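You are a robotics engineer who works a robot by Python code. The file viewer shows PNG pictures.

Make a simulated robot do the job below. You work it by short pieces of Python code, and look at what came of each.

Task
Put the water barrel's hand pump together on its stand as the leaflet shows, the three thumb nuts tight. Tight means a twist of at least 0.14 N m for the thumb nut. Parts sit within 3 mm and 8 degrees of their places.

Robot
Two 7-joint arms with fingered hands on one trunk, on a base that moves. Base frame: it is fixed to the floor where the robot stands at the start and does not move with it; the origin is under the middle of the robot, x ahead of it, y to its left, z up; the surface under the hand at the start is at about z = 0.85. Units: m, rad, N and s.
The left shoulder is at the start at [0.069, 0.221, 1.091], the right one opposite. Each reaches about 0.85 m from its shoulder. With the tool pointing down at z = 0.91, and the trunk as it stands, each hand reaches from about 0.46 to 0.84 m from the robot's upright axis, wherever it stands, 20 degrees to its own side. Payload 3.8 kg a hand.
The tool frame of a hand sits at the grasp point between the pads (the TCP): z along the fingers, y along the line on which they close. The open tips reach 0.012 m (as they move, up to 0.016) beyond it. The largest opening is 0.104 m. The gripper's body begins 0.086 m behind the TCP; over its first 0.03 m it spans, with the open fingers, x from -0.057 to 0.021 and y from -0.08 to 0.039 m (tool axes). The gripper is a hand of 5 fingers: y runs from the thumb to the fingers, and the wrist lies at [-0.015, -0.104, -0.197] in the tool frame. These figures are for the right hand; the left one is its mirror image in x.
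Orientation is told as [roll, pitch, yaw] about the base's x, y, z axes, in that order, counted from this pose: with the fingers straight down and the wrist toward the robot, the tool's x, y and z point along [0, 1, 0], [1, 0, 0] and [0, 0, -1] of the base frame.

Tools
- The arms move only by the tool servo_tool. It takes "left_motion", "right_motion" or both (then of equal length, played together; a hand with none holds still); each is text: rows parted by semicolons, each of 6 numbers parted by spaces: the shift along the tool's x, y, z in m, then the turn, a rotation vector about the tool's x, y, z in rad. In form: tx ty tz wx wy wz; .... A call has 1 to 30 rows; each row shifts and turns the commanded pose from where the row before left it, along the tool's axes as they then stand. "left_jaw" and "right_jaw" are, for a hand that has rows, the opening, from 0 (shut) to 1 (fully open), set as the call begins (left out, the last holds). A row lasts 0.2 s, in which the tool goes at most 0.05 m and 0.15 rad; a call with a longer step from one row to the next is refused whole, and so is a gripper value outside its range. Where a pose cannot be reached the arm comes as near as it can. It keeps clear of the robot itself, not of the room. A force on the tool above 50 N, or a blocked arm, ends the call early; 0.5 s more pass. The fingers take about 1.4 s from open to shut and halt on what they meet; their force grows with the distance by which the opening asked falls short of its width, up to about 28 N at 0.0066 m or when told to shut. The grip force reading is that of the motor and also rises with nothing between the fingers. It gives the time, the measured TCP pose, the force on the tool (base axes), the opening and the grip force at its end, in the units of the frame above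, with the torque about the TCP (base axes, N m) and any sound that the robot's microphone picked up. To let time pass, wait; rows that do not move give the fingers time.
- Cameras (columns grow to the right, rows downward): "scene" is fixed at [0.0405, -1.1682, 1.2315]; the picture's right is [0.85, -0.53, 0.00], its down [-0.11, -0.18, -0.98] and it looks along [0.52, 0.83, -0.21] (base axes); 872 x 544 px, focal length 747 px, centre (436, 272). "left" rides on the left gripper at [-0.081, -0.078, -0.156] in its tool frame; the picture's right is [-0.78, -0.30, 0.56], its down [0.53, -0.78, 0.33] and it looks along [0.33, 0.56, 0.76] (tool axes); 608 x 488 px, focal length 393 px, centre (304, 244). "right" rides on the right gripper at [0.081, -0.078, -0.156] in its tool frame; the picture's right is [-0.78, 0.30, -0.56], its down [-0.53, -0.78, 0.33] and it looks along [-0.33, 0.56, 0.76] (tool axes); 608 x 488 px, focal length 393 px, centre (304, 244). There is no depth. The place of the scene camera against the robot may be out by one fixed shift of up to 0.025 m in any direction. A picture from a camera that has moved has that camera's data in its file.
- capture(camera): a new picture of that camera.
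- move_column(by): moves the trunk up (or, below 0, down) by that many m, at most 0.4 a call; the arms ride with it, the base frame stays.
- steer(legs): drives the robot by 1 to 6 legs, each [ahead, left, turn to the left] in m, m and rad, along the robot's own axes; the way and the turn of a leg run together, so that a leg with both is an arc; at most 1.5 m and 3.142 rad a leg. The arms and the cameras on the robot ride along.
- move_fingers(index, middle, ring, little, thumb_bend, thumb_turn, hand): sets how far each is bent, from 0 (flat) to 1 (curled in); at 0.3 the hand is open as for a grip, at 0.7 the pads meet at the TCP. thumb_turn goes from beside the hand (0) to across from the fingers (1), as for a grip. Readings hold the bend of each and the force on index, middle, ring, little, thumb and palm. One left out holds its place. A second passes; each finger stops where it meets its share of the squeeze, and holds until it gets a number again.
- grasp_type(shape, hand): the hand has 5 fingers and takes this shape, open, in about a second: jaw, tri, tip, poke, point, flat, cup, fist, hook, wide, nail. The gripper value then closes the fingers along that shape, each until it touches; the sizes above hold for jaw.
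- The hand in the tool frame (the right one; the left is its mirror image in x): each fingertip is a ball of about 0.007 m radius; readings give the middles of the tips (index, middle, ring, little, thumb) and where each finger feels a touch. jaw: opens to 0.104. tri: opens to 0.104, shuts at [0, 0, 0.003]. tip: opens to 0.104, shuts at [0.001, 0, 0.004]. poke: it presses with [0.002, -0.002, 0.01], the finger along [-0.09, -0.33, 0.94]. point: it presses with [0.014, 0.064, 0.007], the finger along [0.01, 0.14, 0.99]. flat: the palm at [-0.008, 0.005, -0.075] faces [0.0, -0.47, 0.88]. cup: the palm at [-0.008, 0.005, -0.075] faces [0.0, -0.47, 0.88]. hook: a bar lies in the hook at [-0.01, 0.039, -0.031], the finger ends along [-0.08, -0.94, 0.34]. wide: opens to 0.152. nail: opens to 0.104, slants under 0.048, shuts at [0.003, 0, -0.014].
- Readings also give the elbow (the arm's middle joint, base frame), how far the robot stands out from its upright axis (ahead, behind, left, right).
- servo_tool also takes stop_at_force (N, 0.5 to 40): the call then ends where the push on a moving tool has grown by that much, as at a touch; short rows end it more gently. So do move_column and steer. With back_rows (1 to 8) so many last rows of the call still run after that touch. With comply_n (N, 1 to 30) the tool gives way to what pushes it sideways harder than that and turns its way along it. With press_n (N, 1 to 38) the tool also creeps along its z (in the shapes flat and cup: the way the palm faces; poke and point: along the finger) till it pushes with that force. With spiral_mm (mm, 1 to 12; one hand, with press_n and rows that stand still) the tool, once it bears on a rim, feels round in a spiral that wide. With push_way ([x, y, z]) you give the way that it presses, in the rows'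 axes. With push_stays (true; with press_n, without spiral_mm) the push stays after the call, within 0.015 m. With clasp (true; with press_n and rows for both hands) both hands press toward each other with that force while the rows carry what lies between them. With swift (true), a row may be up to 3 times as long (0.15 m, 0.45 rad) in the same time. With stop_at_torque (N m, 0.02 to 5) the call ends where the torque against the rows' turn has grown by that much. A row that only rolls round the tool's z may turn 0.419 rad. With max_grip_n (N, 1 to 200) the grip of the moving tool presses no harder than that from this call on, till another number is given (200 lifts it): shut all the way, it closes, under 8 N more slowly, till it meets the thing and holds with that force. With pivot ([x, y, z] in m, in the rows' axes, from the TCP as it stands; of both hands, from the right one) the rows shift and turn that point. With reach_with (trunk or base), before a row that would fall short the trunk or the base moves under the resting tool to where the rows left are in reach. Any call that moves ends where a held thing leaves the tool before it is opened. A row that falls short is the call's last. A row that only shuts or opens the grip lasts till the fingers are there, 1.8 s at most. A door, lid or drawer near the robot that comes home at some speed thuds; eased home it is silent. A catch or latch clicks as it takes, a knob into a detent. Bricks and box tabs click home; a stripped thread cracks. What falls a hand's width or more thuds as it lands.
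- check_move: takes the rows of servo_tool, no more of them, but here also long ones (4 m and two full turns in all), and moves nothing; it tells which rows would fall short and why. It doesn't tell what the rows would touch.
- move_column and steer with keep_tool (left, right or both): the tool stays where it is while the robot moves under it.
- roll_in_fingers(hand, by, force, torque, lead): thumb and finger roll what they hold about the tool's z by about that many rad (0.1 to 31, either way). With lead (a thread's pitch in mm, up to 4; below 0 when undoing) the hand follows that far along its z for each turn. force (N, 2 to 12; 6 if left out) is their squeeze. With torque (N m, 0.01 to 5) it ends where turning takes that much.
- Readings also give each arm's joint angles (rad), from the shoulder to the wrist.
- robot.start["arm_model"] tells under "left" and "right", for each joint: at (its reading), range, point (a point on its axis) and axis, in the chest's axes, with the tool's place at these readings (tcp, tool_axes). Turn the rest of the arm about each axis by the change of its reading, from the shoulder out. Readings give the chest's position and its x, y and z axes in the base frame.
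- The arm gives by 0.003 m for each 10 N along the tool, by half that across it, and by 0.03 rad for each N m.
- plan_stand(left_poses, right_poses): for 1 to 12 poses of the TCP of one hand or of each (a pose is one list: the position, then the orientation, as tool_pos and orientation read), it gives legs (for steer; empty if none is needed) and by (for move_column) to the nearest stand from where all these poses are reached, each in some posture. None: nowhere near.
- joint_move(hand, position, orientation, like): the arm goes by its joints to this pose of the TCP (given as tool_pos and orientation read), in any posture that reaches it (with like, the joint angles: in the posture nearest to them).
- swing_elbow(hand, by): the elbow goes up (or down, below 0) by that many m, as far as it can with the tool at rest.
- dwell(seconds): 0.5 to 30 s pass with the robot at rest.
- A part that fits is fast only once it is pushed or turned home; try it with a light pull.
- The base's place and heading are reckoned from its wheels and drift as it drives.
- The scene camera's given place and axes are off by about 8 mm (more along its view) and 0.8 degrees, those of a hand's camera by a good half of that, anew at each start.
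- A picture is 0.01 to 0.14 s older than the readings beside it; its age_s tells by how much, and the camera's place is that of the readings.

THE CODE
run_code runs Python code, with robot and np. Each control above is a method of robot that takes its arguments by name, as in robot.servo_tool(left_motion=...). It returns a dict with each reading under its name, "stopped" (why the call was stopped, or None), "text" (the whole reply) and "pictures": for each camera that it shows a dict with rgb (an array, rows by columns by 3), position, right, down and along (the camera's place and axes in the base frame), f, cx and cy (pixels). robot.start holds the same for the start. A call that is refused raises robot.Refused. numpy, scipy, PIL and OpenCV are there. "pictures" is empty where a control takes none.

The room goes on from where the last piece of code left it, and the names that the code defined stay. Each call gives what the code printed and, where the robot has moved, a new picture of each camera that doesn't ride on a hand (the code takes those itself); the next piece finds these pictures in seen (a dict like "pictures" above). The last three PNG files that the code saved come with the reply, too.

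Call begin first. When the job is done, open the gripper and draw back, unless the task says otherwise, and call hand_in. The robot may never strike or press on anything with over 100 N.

Request:
begin()

```text
The code runs in /workdir/runs/start0.
time_s: 0.0
left_tool_pos: [0.4703, 0.0613, 1.0945]
left_orientation: [0.001, 0.002, 0.0]
left_force: [-0.1, 0.6, 1.1]
left_torque: [0.0, 0.01, 0.0]
left_width: 0.1036
left_finger_force: 0.2
left_shape: jaw
left_bend: [0.3, 0.3, 0.3, 0.3, 0.3, 0.97]
left_finger forces: [0.0, 0.1, 0.1, 0.0, 0.0, 0.1]
left_fingertips: [[-0.006, 0.0586, 0.0028], [0.0114, 0.0589, 0.0037], [0.028, 0.0609, -0.0002], [0.0439, 0.0572, -0.0192], [-0.0001, -0.0592, 0.0018]]
left_joint angles: [1.773, 0.527, -0.935, 2.0, 1.136, -2.011, 1.196]
left_elbow: [0.3328, 0.3469, 1.1072]
right_tool_pos: [0.4675, -0.3633, 1.0978]
right_orientation: [0.001, 0.001, 0.0]
right_force: [-0.3, -0.2, -0.4]
right_torque: [0.03, -0.01, 0.0]
right_width: 0.1038
right_finger_force: 0.1
right_shape: jaw
right_bend: [0.3, 0.3, 0.3, 0.3, 0.3, 0.97]
right_finger forces: [0.1, 0.0, 0.1, 0.0, 0.0, 0.1]
right_fingertips: [[0.0066, 0.0582, 0.0033], [-0.0106, 0.0593, 0.0035], [-0.0276, 0.0592, -0.0005], [-0.0428, 0.0577, -0.0189], [0.0001, -0.0597, 0.0018]]
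right_joint angles: [1.112, 1.019, -0.019, 1.983, 1.152, -2.007, 0.396]
right_elbow: [0.2071, -0.4714, 1.0207]
trunk travel left (down, up): [-0.175, 0.281]
robot x, y, heading: [-0.0035, -0.0024, -0.002]
stands out: [0.546, 0.322, 0.418, 0.546]
chest position: [0.0298, -0.0001, 1.0997]
chest axes: [[0.9785, 0.0, -0.2062], [0.0, 1.0, 0.0001], [0.2062, -0.0001, 0.9785]]
at 0 s; pictures: scene
```

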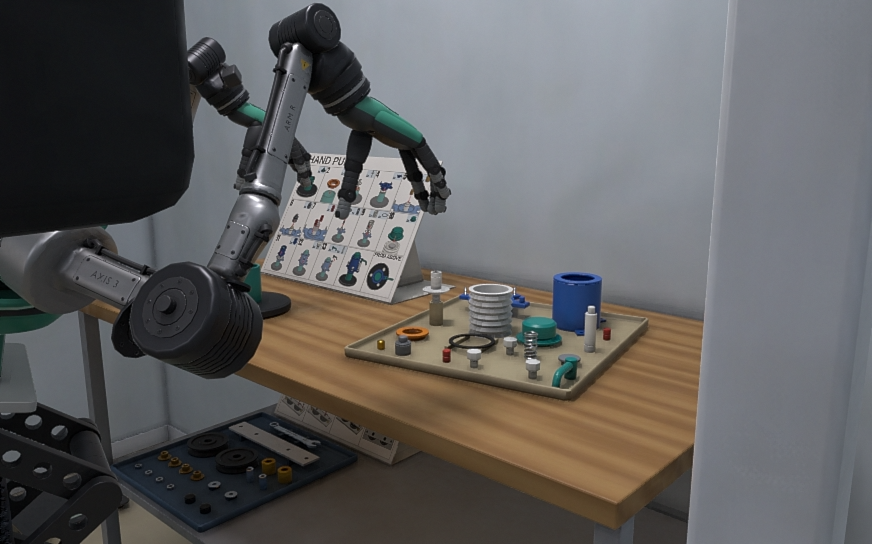

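```python
from PIL import Image
import json
def save(p,name,scale=1):
    im=Image.fromarray(p['rgb'])
    if scale!=1: im=im.resize((int(im.width*scale),int(im.height*scale)),Image.LANCZOS)
    im.save(name)
l=robot.capture(camera='left'); r=robot.capture(camera='right')
print(l.keys()); print(l['text'])
save(l['pictures']['left'],'l.png',1.5); save(r['pictures']['right'],'r.png',1.5)
print({k:v for k,v in l['pictures']['left'].items() if k!='rgb'})
print(robot.start.keys())
print(robot.start['arm_model'])
s=robot.start['pictures']['scene']
Image.fromarray(s['rgb']).crop((240,130,680,420)).resize((1320,870),Image.LANCZOS).save('s.png')
```

```text
dict_keys(['stopped', 'text', 'taken', 'pictures'])
taken
{'position': array([ 0.3923, -0.0192,  1.2494]), 'right': array([-0.2963, -0.7756, -0.5575]), 'down': array([-0.778 ,  0.5345, -0.3303]), 'along': array([ 0.5541,  0.3358, -0.7617]), 'f': 392.7, 'cx': 304.0, 'cy': 244.0, 'age_s': 0.114}
dict_keys(['stopped', 'text', 'time_s', 'left_tool_pos', 'left_orientation', 'left_force', 'left_torque', 'left_width', 'left_finger_force', 'left_shape', 'left_bend', 'left_finger forces', 'left_fingertips', 'left_joint angles', 'left_elbow', 'right_tool_pos', 'right_orientation', 'right_force', 'right_torque', 'right_width', 'right_finger_force', 'right_shape', 'right_bend', 'right_finger forces', 'right_fingertips', 'right_joint angles', 'right_elbow', 'trunk travel left (down, up)', 'robot x, y, heading', 'stands out', 'chest position', 'chest axes', 'pictures', 'arm_model'])
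{'left': {'at': [1.77378, 0.52691, -0.93585, 2.0005, 1.13708, -2.0101, 1.1952], 'range': [[-1.15192, 2.96706], [-0.40143, 2.56563], [-2.56563, 2.56563], [0.03491, 2.51327], [-2.86234, 2.86234], [-2.00713, 2.00713], [-3.00197, 3.00197]], 'point': [[0.0396, 0.1522, 0.0002], [0.0396, 0.2212, 0.0002], [0.1138, 0.2652, 0.0155], [0.295, 0.3475, 0.0708], [0.3106, 0.264, 0.1392], [0.2881, 0.0762, 0.2574], [0.3295, 0.0762, 0.2212]], 'axis': [[0.0, -1.0, 0.0001], [-0.2019, 0.0001, 0.9794], [-0.8465, -0.5029, -0.1745], [0.4547, -0.5127, -0.7282], [0.1011, 0.8421, -0.5298], [-0.6118, -0.3673, -0.7006], [-0.753, -0.0007, 0.658]], 'slides': [False, False, False, False, False, False, False], 'tcp': [0.4308, 0.0613, 0.0858], 'tool_axes': [[-0.0008, 1.0, 0.0001], [0.9787, 0.0008, 0.2054], [0.2054, 0.0003, -0.9787]]}, 'right': {'at': [1.11177, 1.01857, -0.0192, 1.98234, 1.15174, -2.00748, 0.39619], 'range': [[-1.15192, 2.96706], [-0.40143, 2.56563], [-2.56563, 2.56563], [0.03491, 2.51327], [-2.86234, 2.86234], [-2.00713, 2.00713], [-3.00197, 3.00197]], 'point': [[0.0396, -0.152, 0.0002], [0.0396, -0.221, 0.0002], [0.0808, -0.2956, -0.0201], [0.1905, -0.4693, -0.0413], [0.2329, -0.4556, 0.0582], [0.2845, -0.3776, 0.2607], [0.3259, -0.3776, 0.2245]], 'axis': [[0.0, -1.0, 0.0001], [-0.4428, -0.0001, -0.8966], [0.4704, -0.8514, -0.2323], [-0.7547, -0.5245, 0.3941], [0.231, 0.3498, 0.9079], [0.2538, -0.9225, 0.2908], [0.7535, 0.0, -0.6575]], 'slides': [False, False, False, False, False, False, False], 'tcp': [0.4273, -0.3626, 0.0892], 'tool_axes': [[0.0, 1.0, -0.0001], [0.9785, 0.0, 0.2061], [0.2061, 0.0, -0.9785]]}}
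at 0 s; pictures: l.png, r.png, s.png
```

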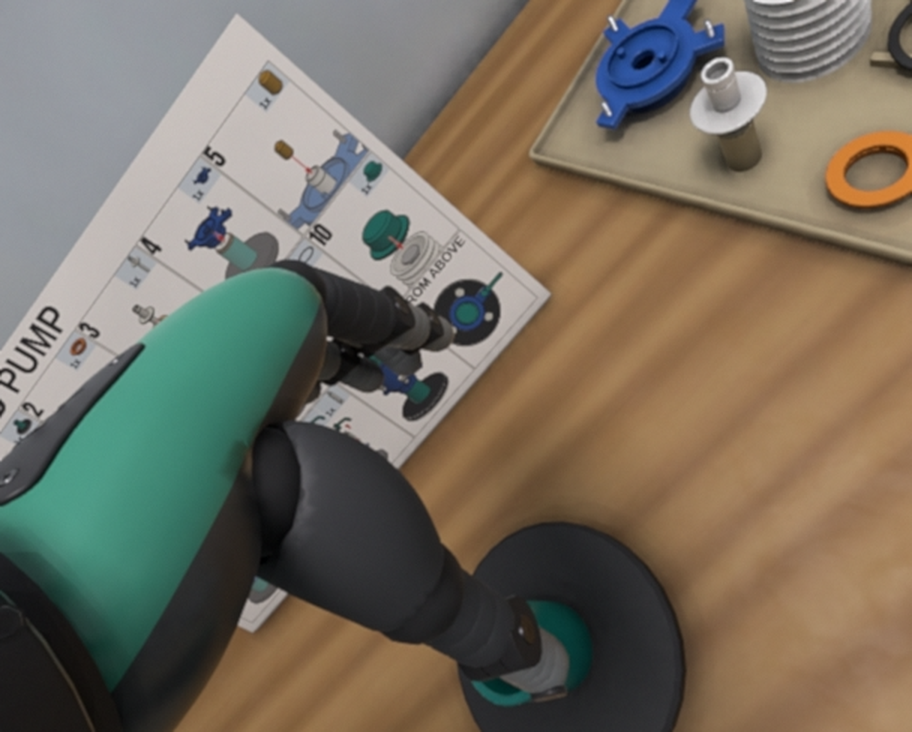

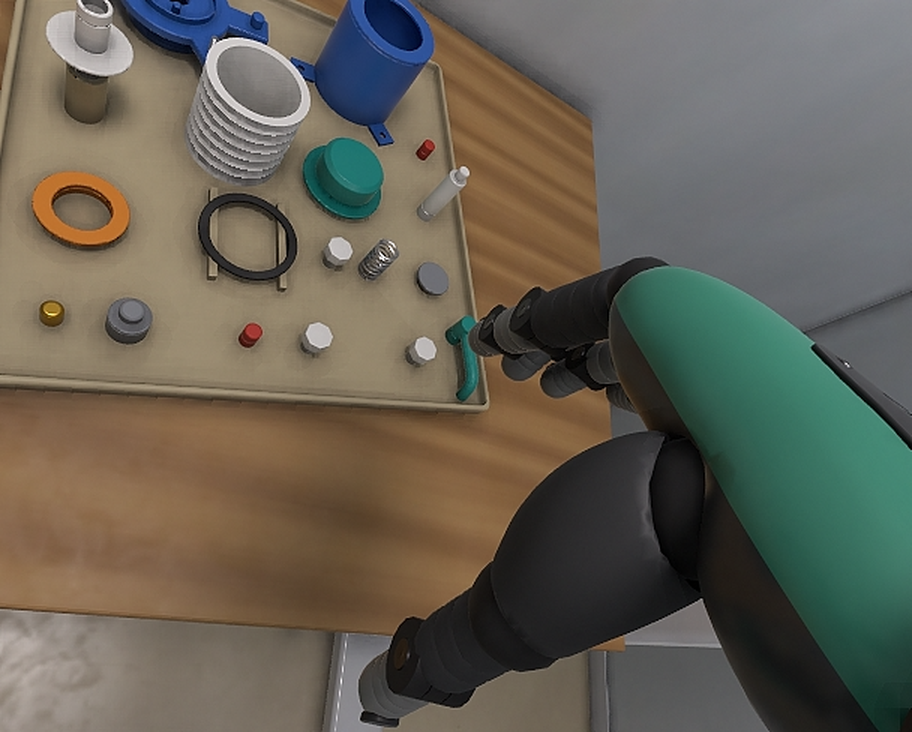

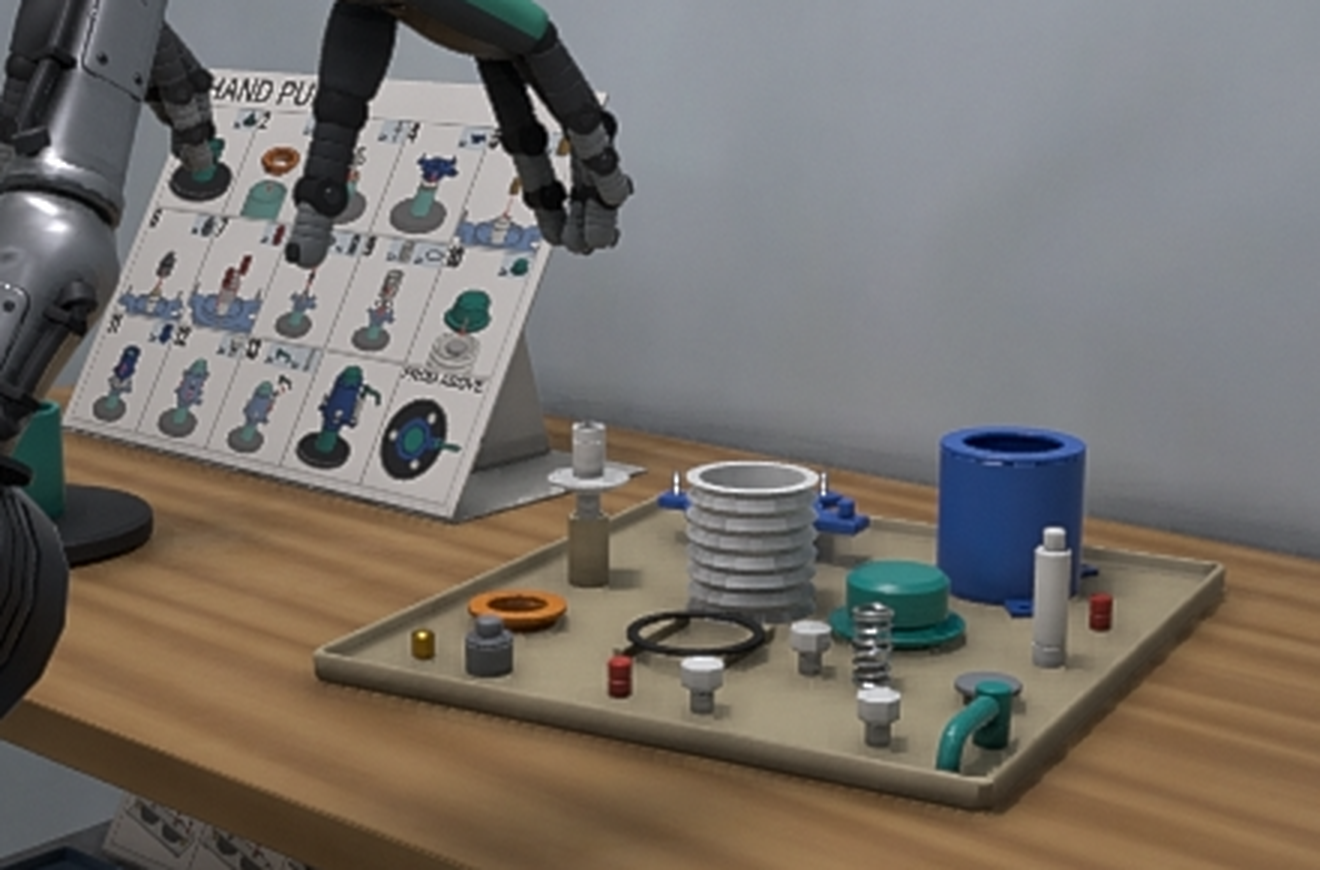

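```python
import numpy as np, cv2, time
from scipy.spatial.transform import Rotation as Rot
np.set_printoptions(precision=4,suppress=True,linewidth=160)
R0=np.array([[0,1,0],[1,0,0],[0,0,-1.]]).T
def o2R(o): return Rot.from_euler('xyz',o).as_matrix()@R0
def R2o(R): return Rot.from_matrix(R@R0.T).as_euler('xyz')
S={'last':robot.start}
def upd(r):
    if 'left_tool_pos' in r or 'right_tool_pos' in r:
        d=dict(S['last']); d.update(r); S['last']=d
    return r
def pose(h):
    r=S['last']; return np.array(r[h+'_tool_pos']),o2R(r[h+'_orientation'])
def ray(p,u,v):
    d=np.array(p['along'])+np.array(p['right'])*(u-p['cx'])/p['f']+np.array(p['down'])*(v-p['cy'])/p['f']
    return np.array(p['position']),d/np.linalg.norm(d)
def onz(p,u,v,z):
    o,d=ray(p,u,v); return o+d*(z-o[2])/d[2]
def proj(p,X):
    X=np.asarray(X,float)-np.array(p['position'])
    z=X@np.array(p['along'])
    return np.stack([p['cx']+p['f']*(X@np.array(p['right']))/z,p['cy']+p['f']*(X@np.array(p['down']))/z],-1)
def tri(obs):
    A=np.zeros((3,3));b=np.zeros(3)
    for p,u,v in obs:
        o,d=ray(p,u,v);M=np.eye(3)-np.outer(d,d);A+=M;b+=M@o
    X=np.linalg.solve(A,b)
    return X,[np.round(proj(p,X)-[u,v],1) for p,u,v in obs]
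L0=l['pictures']['left'];Rr0=r['pictures']['right'];S0=robot.start['pictures']['scene']
print('leaflet BR',onz(L0,550/1.5,295/1.5,.85),onz(S0,391,303,.85))
print('leaflet BL',onz(L0,252/1.5,632/1.5,.85),onz(S0,262,273,.85))
print('stand',onz(L0,570/1.5,655/1.5,.86))
print('tray corners',onz(L0,530/1.5,155/1.5,.86),onz(S0,345,349,.86),onz(S0,570,392,.86),onz(Rr0,488/1.5,408/1.5,.86),onz(S0,647,318,.86),onz(Rr0,441/1.5,64/1.5,.86))
print('orange',tri([(L0,880/1.5,168/1.5),(Rr0,81/1.5,208/1.5),(S0,412.5,331.5)]))
print('valve top',tri([(L0,716/1.5,71/1.5),(Rr0,94/1.5,8/1.5),(S0,436,271.5)]))
print('leaflet TR',tri([(L0,237/1.5,14/1.5),(S0,442,161)]))
print('table edge',onz(Rr0,0,610/1.5,.85),onz(Rr0,625/1.5,650/1.5,.85),onz(Rr0,593/1.5,118/1.5,.85))
```

```text
leaflet BR [0.6881 0.0535 0.85  ] [0.7457 0.1295 0.85  ]
leaflet BL [0.5622 0.4514 0.85  ] [0.6209 0.5486 0.85  ]
stand [0.4357 0.1499 0.86  ]
tray corners [0.8265 0.0064 0.86  ] [ 0.5238 -0.1231  0.86  ] [ 0.7014 -0.4554  0.86  ] [ 0.6604 -0.4972  0.86  ] [ 1.0731 -0.2511  0.86  ] [ 1.0074 -0.3065  0.86  ]
orange (array([ 0.6108, -0.167 ,  0.8778]), [array([ 2.1, -7.9]), array([ 4.1, -7.5]), array([-6.6,  5.2])])
valve top (array([ 0.6842, -0.1209,  0.9557]), [array([ 1.2, -9.5]), array([  4.8, -10.5]), array([-6.3,  7.2])])
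leaflet TR (array([0.8429, 0.0991, 1.1216]), [array([-10.4, -14.2]), array([-2.5,  6.7])])
table edge [ 0.3917 -0.2671  0.85  ] [ 0.5319 -0.7132  0.85  ] [ 1.1725 -0.518   0.85  ]
at 0 s; pictures: none, as the robot has not moved
```

```python
def rows_to(h,p1,R1,step=0.04,astep=0.12,p0=None,Rs=None,n=None):
    if p0 is None: p0,Rs=pose(h)
    p1=np.asarray(p1,float)
    rv=Rot.from_matrix(Rs.T@R1).as_rotvec()
    if n is None: n=max(1,int(np.ceil(max(np.linalg.norm(p1-p0)/step,np.linalg.norm(rv)/astep))))
    rows=[];R=Rs.copy();dR=Rot.from_rotvec(rv/n).as_matrix()
    for i in range(n):
        rows.append(np.r_[R.T@((p1-p0)/n),rv/n]);R=R@dR
    return rows
def txt(rows): return '; '.join(' '.join('%.6f'%x for x in r) for r in rows)
def servo(h,rows,jaw=None,**k):
    a={h+'_motion':txt(rows)}
    if jaw is not None: a[h+'_jaw']=float(jaw)
    r=upd(robot.servo_tool(**a,**k))
    return r
def brief(h,r=None):
    r=r or S['last']
    print(h,'t',r.get('time_s'),'p',r[h+'_tool_pos'],'o',r[h+'_orientation'],'F',r[h+'_force'],'T',r[h+'_torque'],'w',r[h+'_width'],'g',r[h+'_finger_force'],'stop',r.get('stopped'))
def goto(h,p,R=None,step=0.04,astep=0.12,jaw=None,quiet=False,**k):
    if R is None: R=pose(h)[1]
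    elif np.shape(R)==(3,): R=o2R(R)
    rows=rows_to(h,p,R,step,astep)
    for i in range(0,len(rows),30):
        r=servo(h,rows[i:i+30],jaw,**k)
        if r['stopped']: break
    pp,RR=pose(h)
    e=pp-np.asarray(p);ea=np.linalg.norm(Rot.from_matrix(RR.T@R).as_rotvec())
    if not quiet or r['stopped'] or np.linalg.norm(e)>0.004: brief(h,r);print('   err',e,'ang %.3f'%ea)
    return r
def chk(h,p,R):
    if np.shape(R)==(3,): R=o2R(R)
    rows=rows_to(h,p,R,0.1,0.3)
    r=robot.check_move(**{h+'_motion':txt(rows)});print(r['text']);return r
PICS=[]
def cap(h,name=None,scale=1.5):
    p=robot.capture(camera=h)['pictures'][h]
    p=dict(p);p['cam']=h
    if h!='scene': p['tp'],p['tR']=pose(h)
    p['id']=len(PICS);PICS.append(p)
    if name: save(p,name,scale)
    return p
for p,h in((L0,'left'),(Rr0,'right')):
    p=dict(p);p['cam']=h;p['tp'],p['tR']=pose(h);p['id']=len(PICS);PICS.append(p)
chk('left',[0.50,0.30,1.08],[0,-0.5,0])
chk('left',[0.50,0.40,1.08],[0,-0.5,0])
```

```text
every row is in reach
left fingertips at the last pose, as now bent (base frame): [[0.551, 0.294, 1.105], [0.553, 0.311, 1.105], [0.551, 0.328, 1.109], [0.54, 0.343, 1.124], [0.448, 0.3, 1.05]]
every row is in reach
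left fingertips at the last pose, as now bent (base frame): [[0.551, 0.394, 1.105], [0.552, 0.411, 1.105], [0.551, 0.428, 1.108], [0.54, 0.443, 1.124], [0.448, 0.4, 1.05]]
at 0 s; pictures: scene
```

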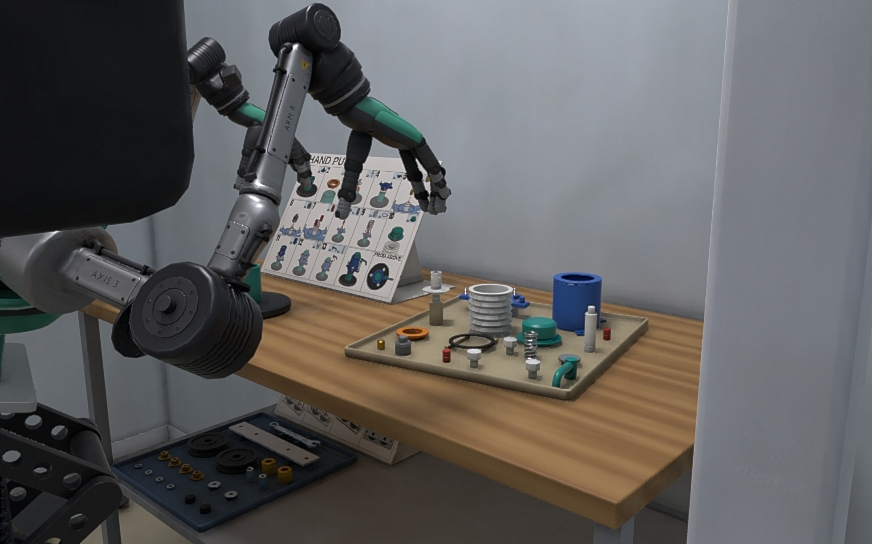

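```python
goto('left',[0.52,0.28,1.10],[0,-0.4,0])
a=cap('left','a.png',2)
goto('left',[0.52,0.42,1.08],[0,-0.4,0])
b=cap('left','b.png',2)
```

```text
left t 1.9 p [0.519, 0.2795, 1.098] o [-0.003, -0.402, 0.004] F [0.3, -0.4, -0.5] T [-0.01, 0.0, 0.04] w 0.1036 g 0.0 stop None
   err [-0.001  -0.0005 -0.002 ] ang 0.004
left t 3.2 p [0.5199, 0.4207, 1.0812] o [0.0, -0.398, 0.001] F [-0.3, 0.1, -0.1] T [0.0, 0.0, -0.03] w 0.1036 g 0.0 stop None
   err [-0.0001  0.0007  0.0012] ang 0.002
at 3 s; pictures: scene, a.png, b.png
```

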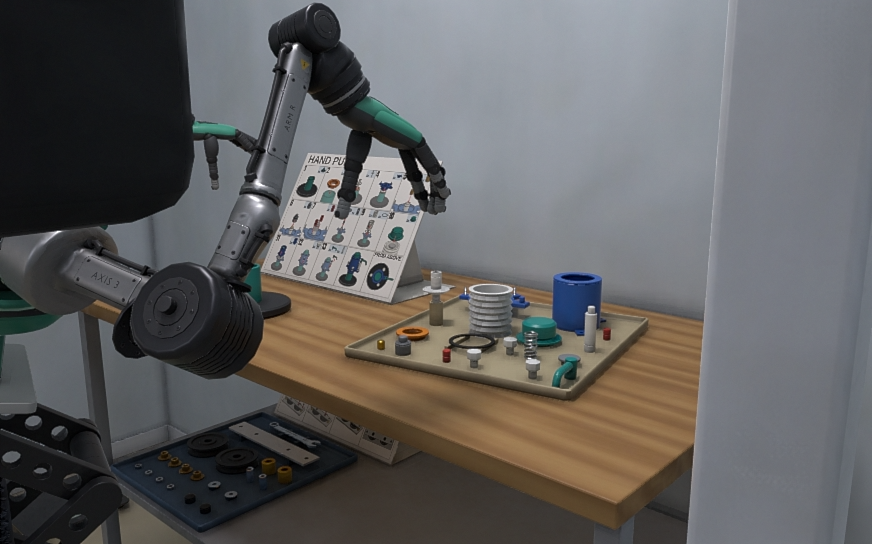

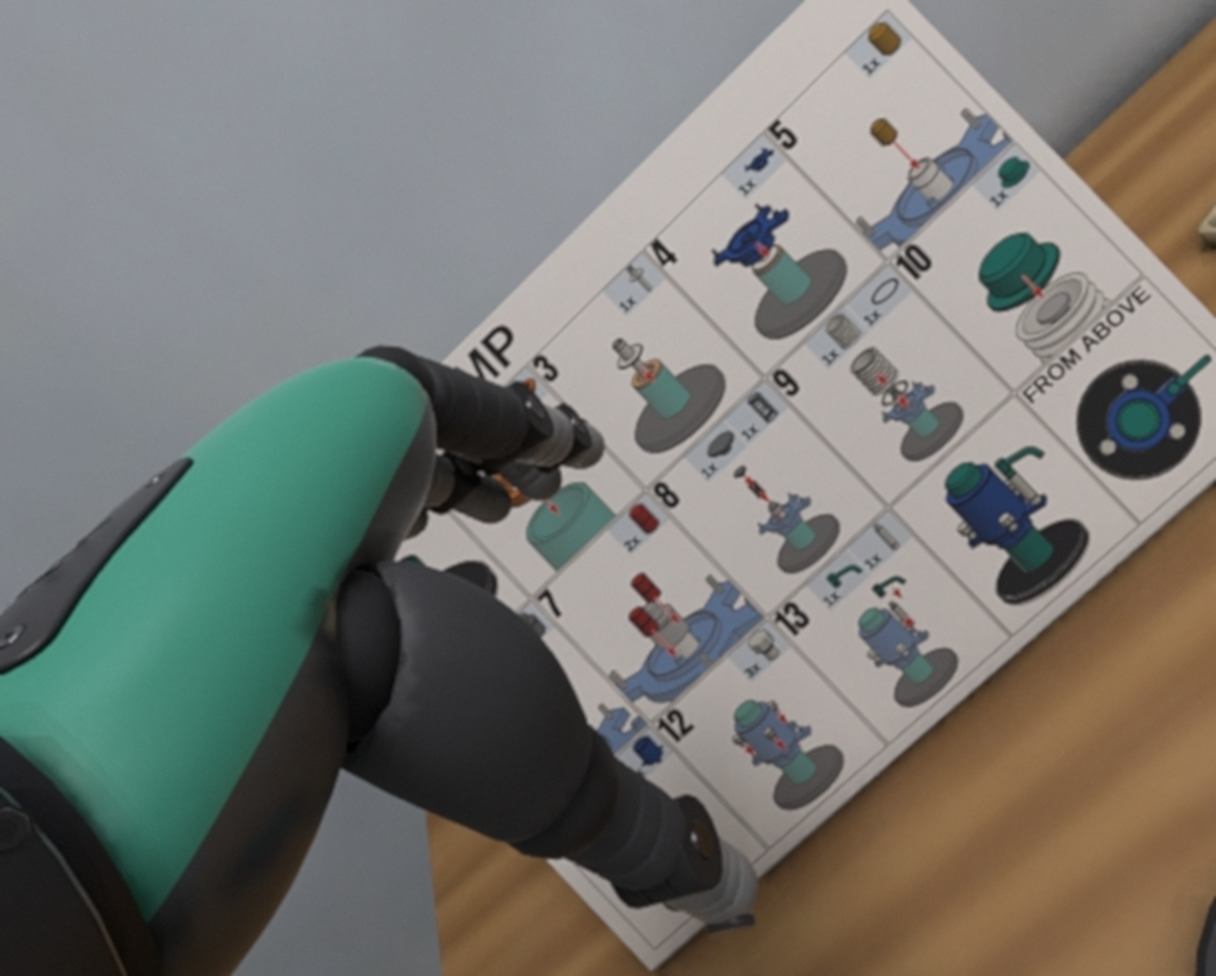

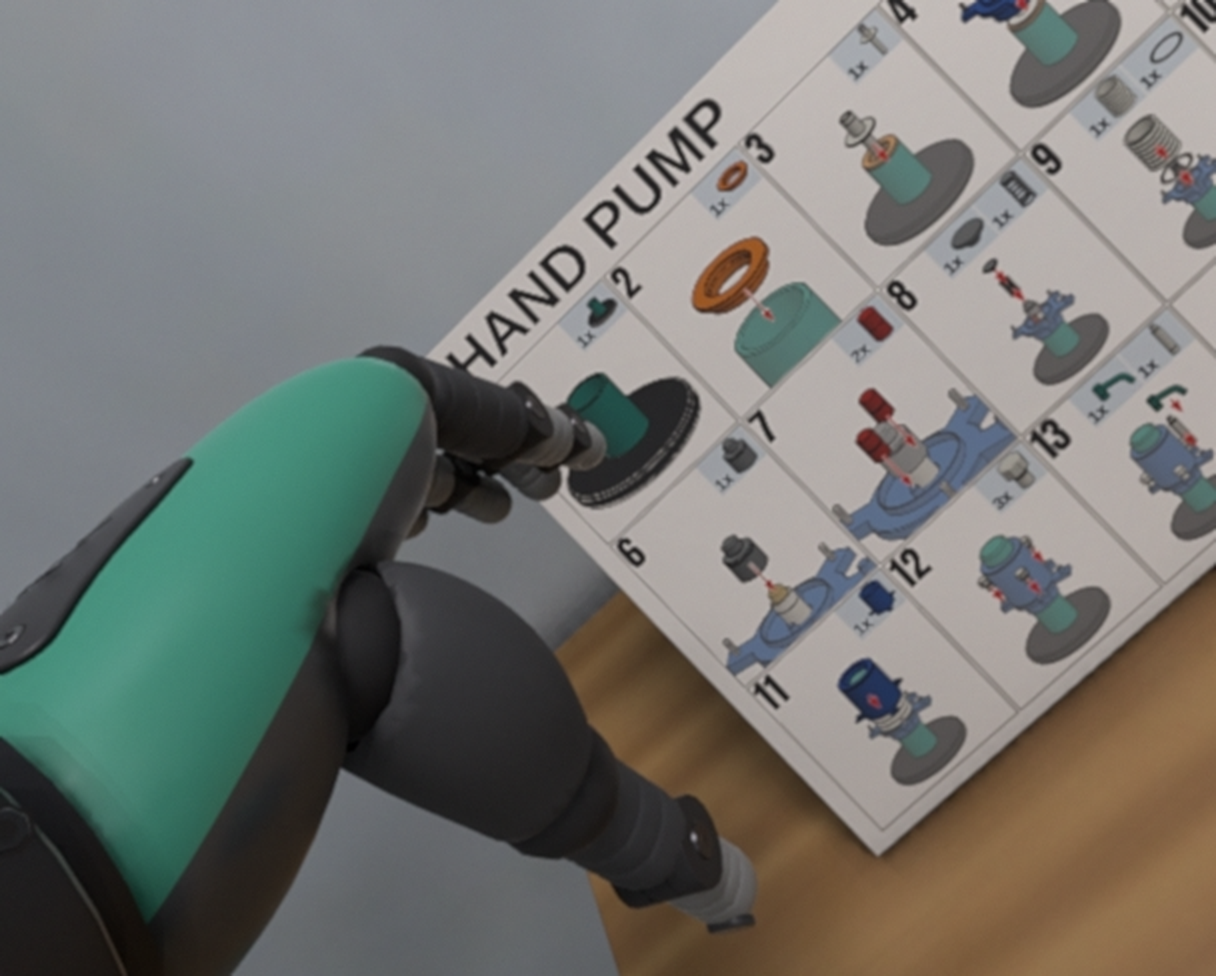

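```python
P=[]
for ua,ub in [((765,368),(1024,150)),((765,612),(1021,437)),((651,970),(878,856)),((648,248),(885,4)),((645,487),(878,288)),((886,744),(1162,582))]:
    X,e=tri([(a,ua[0]/2,ua[1]/2),(b,ub[0]/2,ub[1]/2)]);print(X,e);P.append(X)
P=np.array(P);c=P.mean(0);n=np.linalg.svd(P-c)[2][2];n*=np.sign(n[2]);print(c,n)
def onplane(p,u,v,c,n):
    o,d=ray(p,u,v);return o+d*((c-o)@n)/(d@n)
ex=np.cross([0,0,1],n);ex/=np.linalg.norm(ex);ey=np.cross(n,ex);print(ex,ey)
Lc=onplane(a,825/2,430/2,c,n);print(Lc)
print(onplane(a,651/2,970/2,c,n),onplane(L0,550/1.5,295/1.5,c,n),onplane(L0,237/1.5,14/1.5,c,n))
def rect(p,c,ex,ey,w,h,res):
    xs=(np.arange(int(w/res))*res-w/2);ys=(h/2-np.arange(int(h/res))*res)
    X=c+xs[None,:,None]*ex+ys[:,None,None]*ey
    uv=proj(p,X).astype(np.float32)
    return cv2.remap(p['rgb'],uv[...,0],uv[...,1],cv2.INTER_CUBIC)
LC=onplane(a,765/2,490/2,c,n);LN=n;LX=ex;LY=ey
Image.fromarray(rect(a,LC,ex,ey,.46,.36,.00033)).save('a.png')
Image.fromarray(rect(b,LC,ex,ey,.46,.36,.00033)).save('b.png')
```

```text
[0.7348 0.2376 1.0095] [array([ 0.1, -0. ]), array([ 0., -0.])]
[0.6665 0.3036 0.9318] [array([-0. , -0.2]), array([0.1, 0.1])]
[0.5702 0.4533 0.8453] [array([-0.4, -1. ]), array([0.6, 1.1])]
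[0.7709 0.251  1.0847] [array([-0.7, -0.9]), array([0.9, 1.1])]
[0.7067 0.3172 1.0096] [array([-0.6, -0.8]), array([0.8, 0.9])]
[0.622  0.2903 0.8588] [array([-1. , -1.6]), array([1.6, 1.7])]
[0.6785 0.3088 0.9566] [-0.8302 -0.2398  0.5032]
[ 0.2775 -0.9607  0.    ] [0.4834 0.1396 0.8642]
[0.7118 0.2304 0.9741]
[0.5693 0.453  0.8451] [0.6879 0.0534 0.8503] [0.8321 0.0995 1.1103]
at 3 s; pictures: a.png, b.png
```

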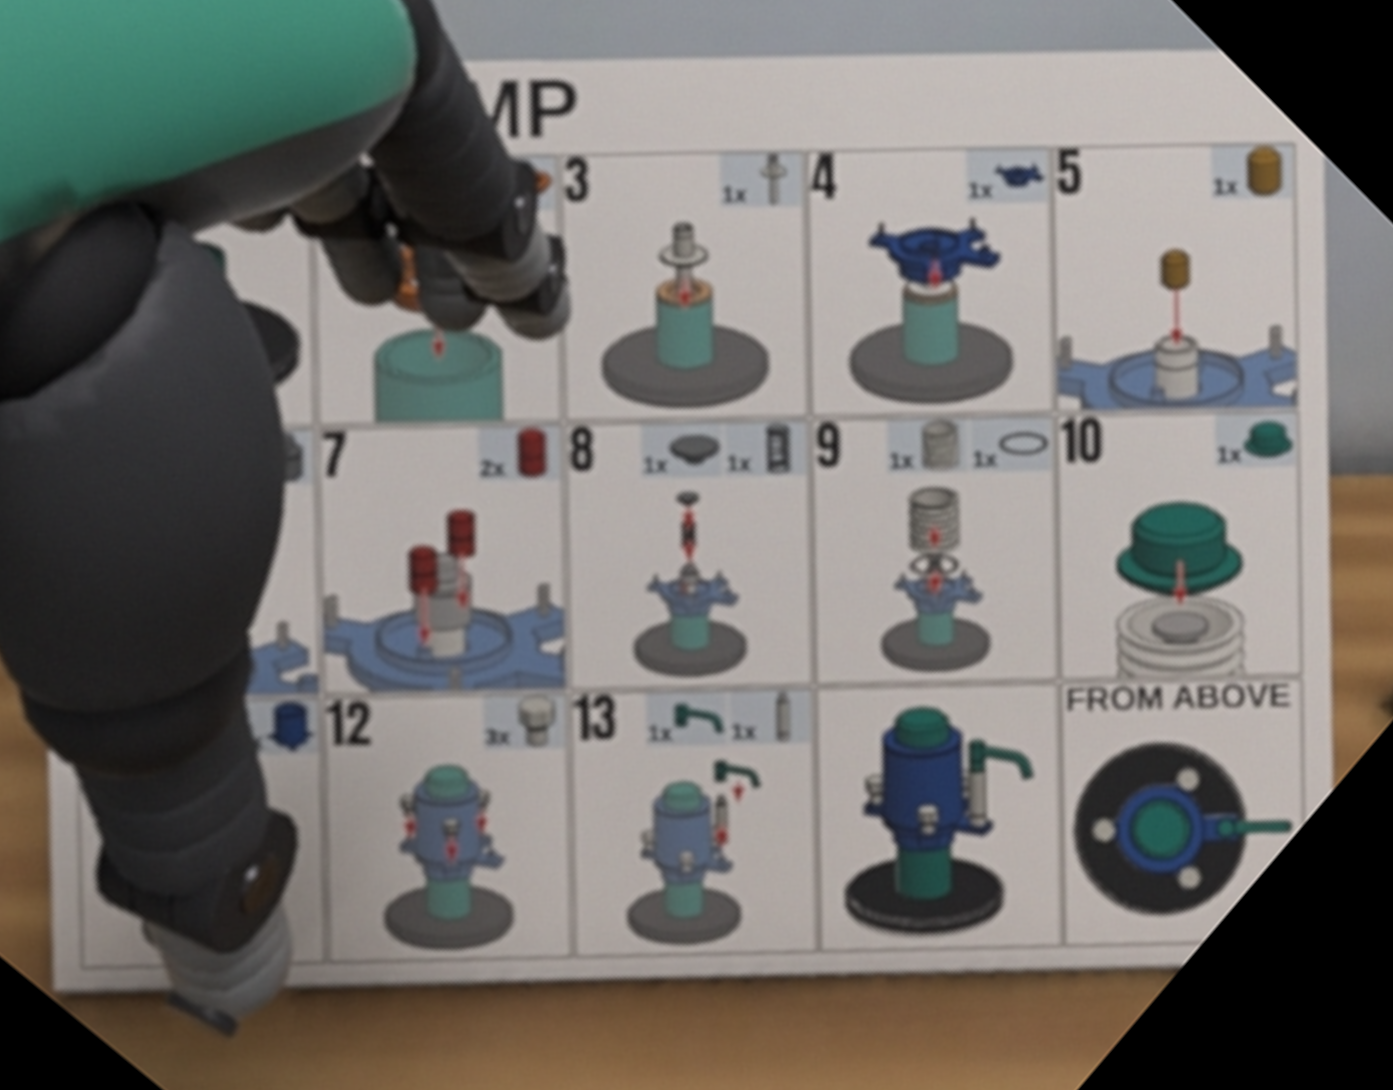

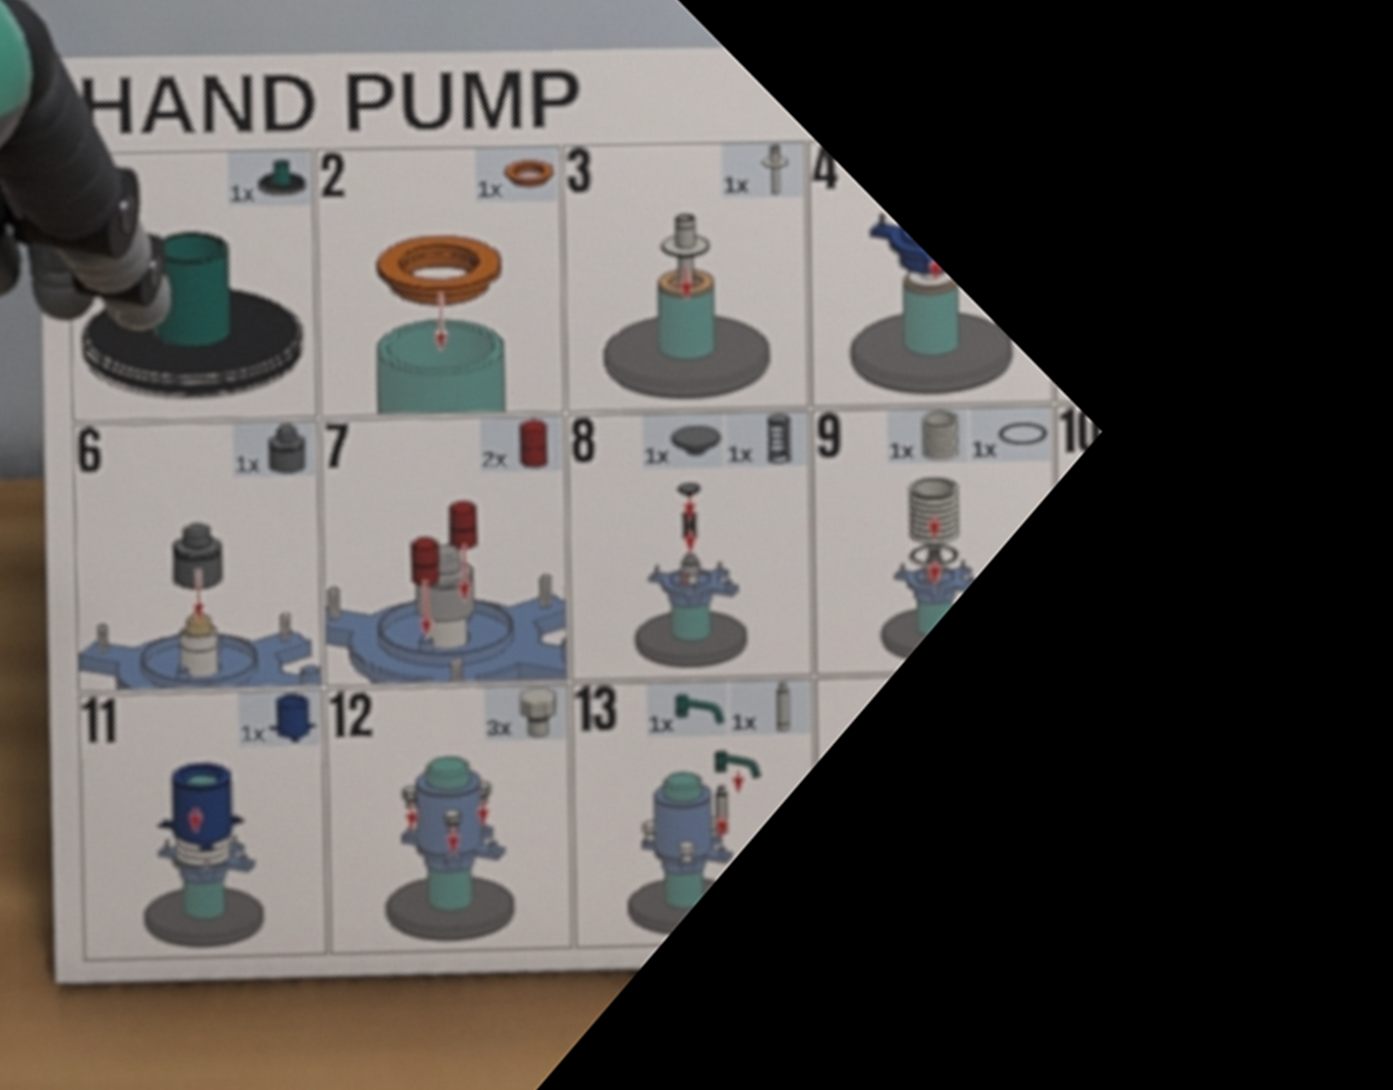

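```python
upd(robot.grasp_type(shape='fist',hand='left'))
print(S['last']['left_fingertips'])
CAMP={'left':np.array([-0.081,-0.078,-0.156]),'right':np.array([0.081,-0.078,-0.156])}
def panel(i,j): # col 0..4,row 0..2
    return LC+LX*((190+i*246)-696)*.00033+LY*(545-(283+j*268))*.00033
Rv=o2R([0,-0.35,0])
def leafpose(h,tgt,Rv,clear=0.045,uv=(400,170)):
    p=cap(h);tp,tR=pose(h)
    o,d=ray(p,*uv);d=Rv@tR.T@d
    # hand box corners
    sx=-1 if h=='left' else 1
    box=np.array([[sx*x,y,z] for x in(-0.058,0.028) for y in(-0.052,0.041) for z in(-0.129,-0.012)])
    for D in np.arange(0.15,0.5,0.005):
        t=tgt-d*D-Rv@CAMP[h]
        W=t+box@Rv.T
        if ((W-LC)@LN).min()>clear and W[:,2].min()>0.90: break
    return t,D
for ij in [(0.5,0),(2.5,0),(4,0),(0.5,1),(2.5,1),(4,1),(0.5,2),(2,2),(3.5,2)]:
    print(ij,leafpose('left',panel(*ij),Rv))
```

```text
[[-0.007, -0.0032, -0.0534], [0.0089, -0.0088, -0.0522], [0.0247, -0.011, -0.0573], [0.0377, -0.0105, -0.0609], [-0.0319, 0.0315, -0.0216]]
(0.5, 0) (array([0.6098, 0.4728, 1.0701]), np.float64(0.2650000000000001))
(2.5, 0) (array([0.6549, 0.3168, 1.0701]), np.float64(0.2650000000000001))
(4, 0) (array([0.6887, 0.1998, 1.0701]), np.float64(0.2650000000000001))
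(0.5, 1) (array([0.5671, 0.4604, 0.9937]), np.float64(0.2650000000000001))
(2.5, 1) (array([0.6121, 0.3044, 0.9937]), np.float64(0.2650000000000001))
(4, 1) (array([0.6459, 0.1874, 0.9937]), np.float64(0.2650000000000001))
(0.5, 2) (array([0.5243, 0.4481, 0.9172]), np.float64(0.2650000000000001))
(2, 2) (array([0.5581, 0.3311, 0.9172]), np.float64(0.2650000000000001))
(3.5, 2) (array([0.5919, 0.2141, 0.9172]), np.float64(0.2650000000000001))
at 5 s; pictures: scene
```

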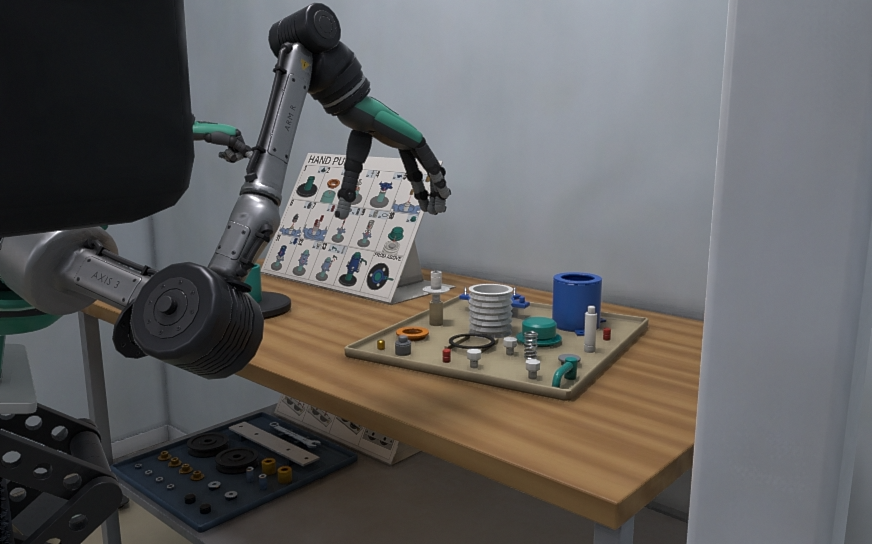

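```python
LP=[]
for ij in [(0.8,0.3),(3.2,0.3),(3.2,1.4),(0.8,1.4)]:
    t,D=leafpose('left',panel(*ij),Rv,clear=0.04,uv=(420,190))
    goto('left',t,Rv,stop_at_force=None) if False else goto('left',t,Rv)
    LP.append(cap('left'))
def sharp(im,s=3,k=1.2):
    im=im.astype(np.float32);return np.clip(im+k*(im-cv2.GaussianBlur(im,(0,0),s)),0,255).astype(np.uint8)
Image.fromarray(sharp(rect(LP[0],panel(1,0.5),LX,LY,.25,.19,.00018),5)).save('a.png')
Image.fromarray(sharp(rect(LP[1],panel(3,0.5),LX,LY,.25,.19,.00018),5)).save('b.png')
Image.fromarray(sharp(rect(LP[2],panel(3,1.5),LX,LY,.25,.19,.00018),5)).save('c.png')
goto('left',[0.50,0.35,1.08],[0,-0.2,0])
```

```text
left t 6.1 p [0.6125, 0.4488, 1.0616] o [0.004, -0.349, -0.007] F [0.6, 0.3, -0.1] T [0.02, -0.02, 0.0] w 0.0959 g 0.0 stop None
   err [-0.0013 -0.     -0.0003] ang 0.007
left t 7.5 p [0.6698, 0.2636, 1.0632] o [0.004, -0.349, 0.003] F [0.8, -0.5, 0.7] T [-0.01, -0.03, -0.01] w 0.0959 g 0.0 stop None
   err [0.0013 0.0011 0.0004] ang 0.006
left t 8.5 p [0.6235, 0.247, 0.9797] o [-0.004, -0.352, -0.002] F [-0.2, 0.3, -0.7] T [0.01, 0.0, 0.01] w 0.0959 g 0.1 stop None
   err [ 0.0021 -0.0019  0.0011] ang 0.005
left t 10.0 p [0.5659, 0.4369, 0.9767] o [-0.005, -0.354, 0.004] F [-0.8, -0.3, 0.4] T [-0.01, 0.04, 0.02] w 0.0959 g 0.0 stop None
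   err [-0.0015  0.0006 -0.002 ] ang 0.007
left t 11.4 p [0.5008, 0.3484, 1.0805] o [0.007, -0.194, -0.001] F [0.8, -0.3, -0.3] T [0.03, 0.0, 0.01] w 0.0959 g 0.0 stop None
   err [ 0.0008 -0.0016  0.0005] ang 0.009
at 11 s; pictures: scene, a.png, b.png, c.png
```

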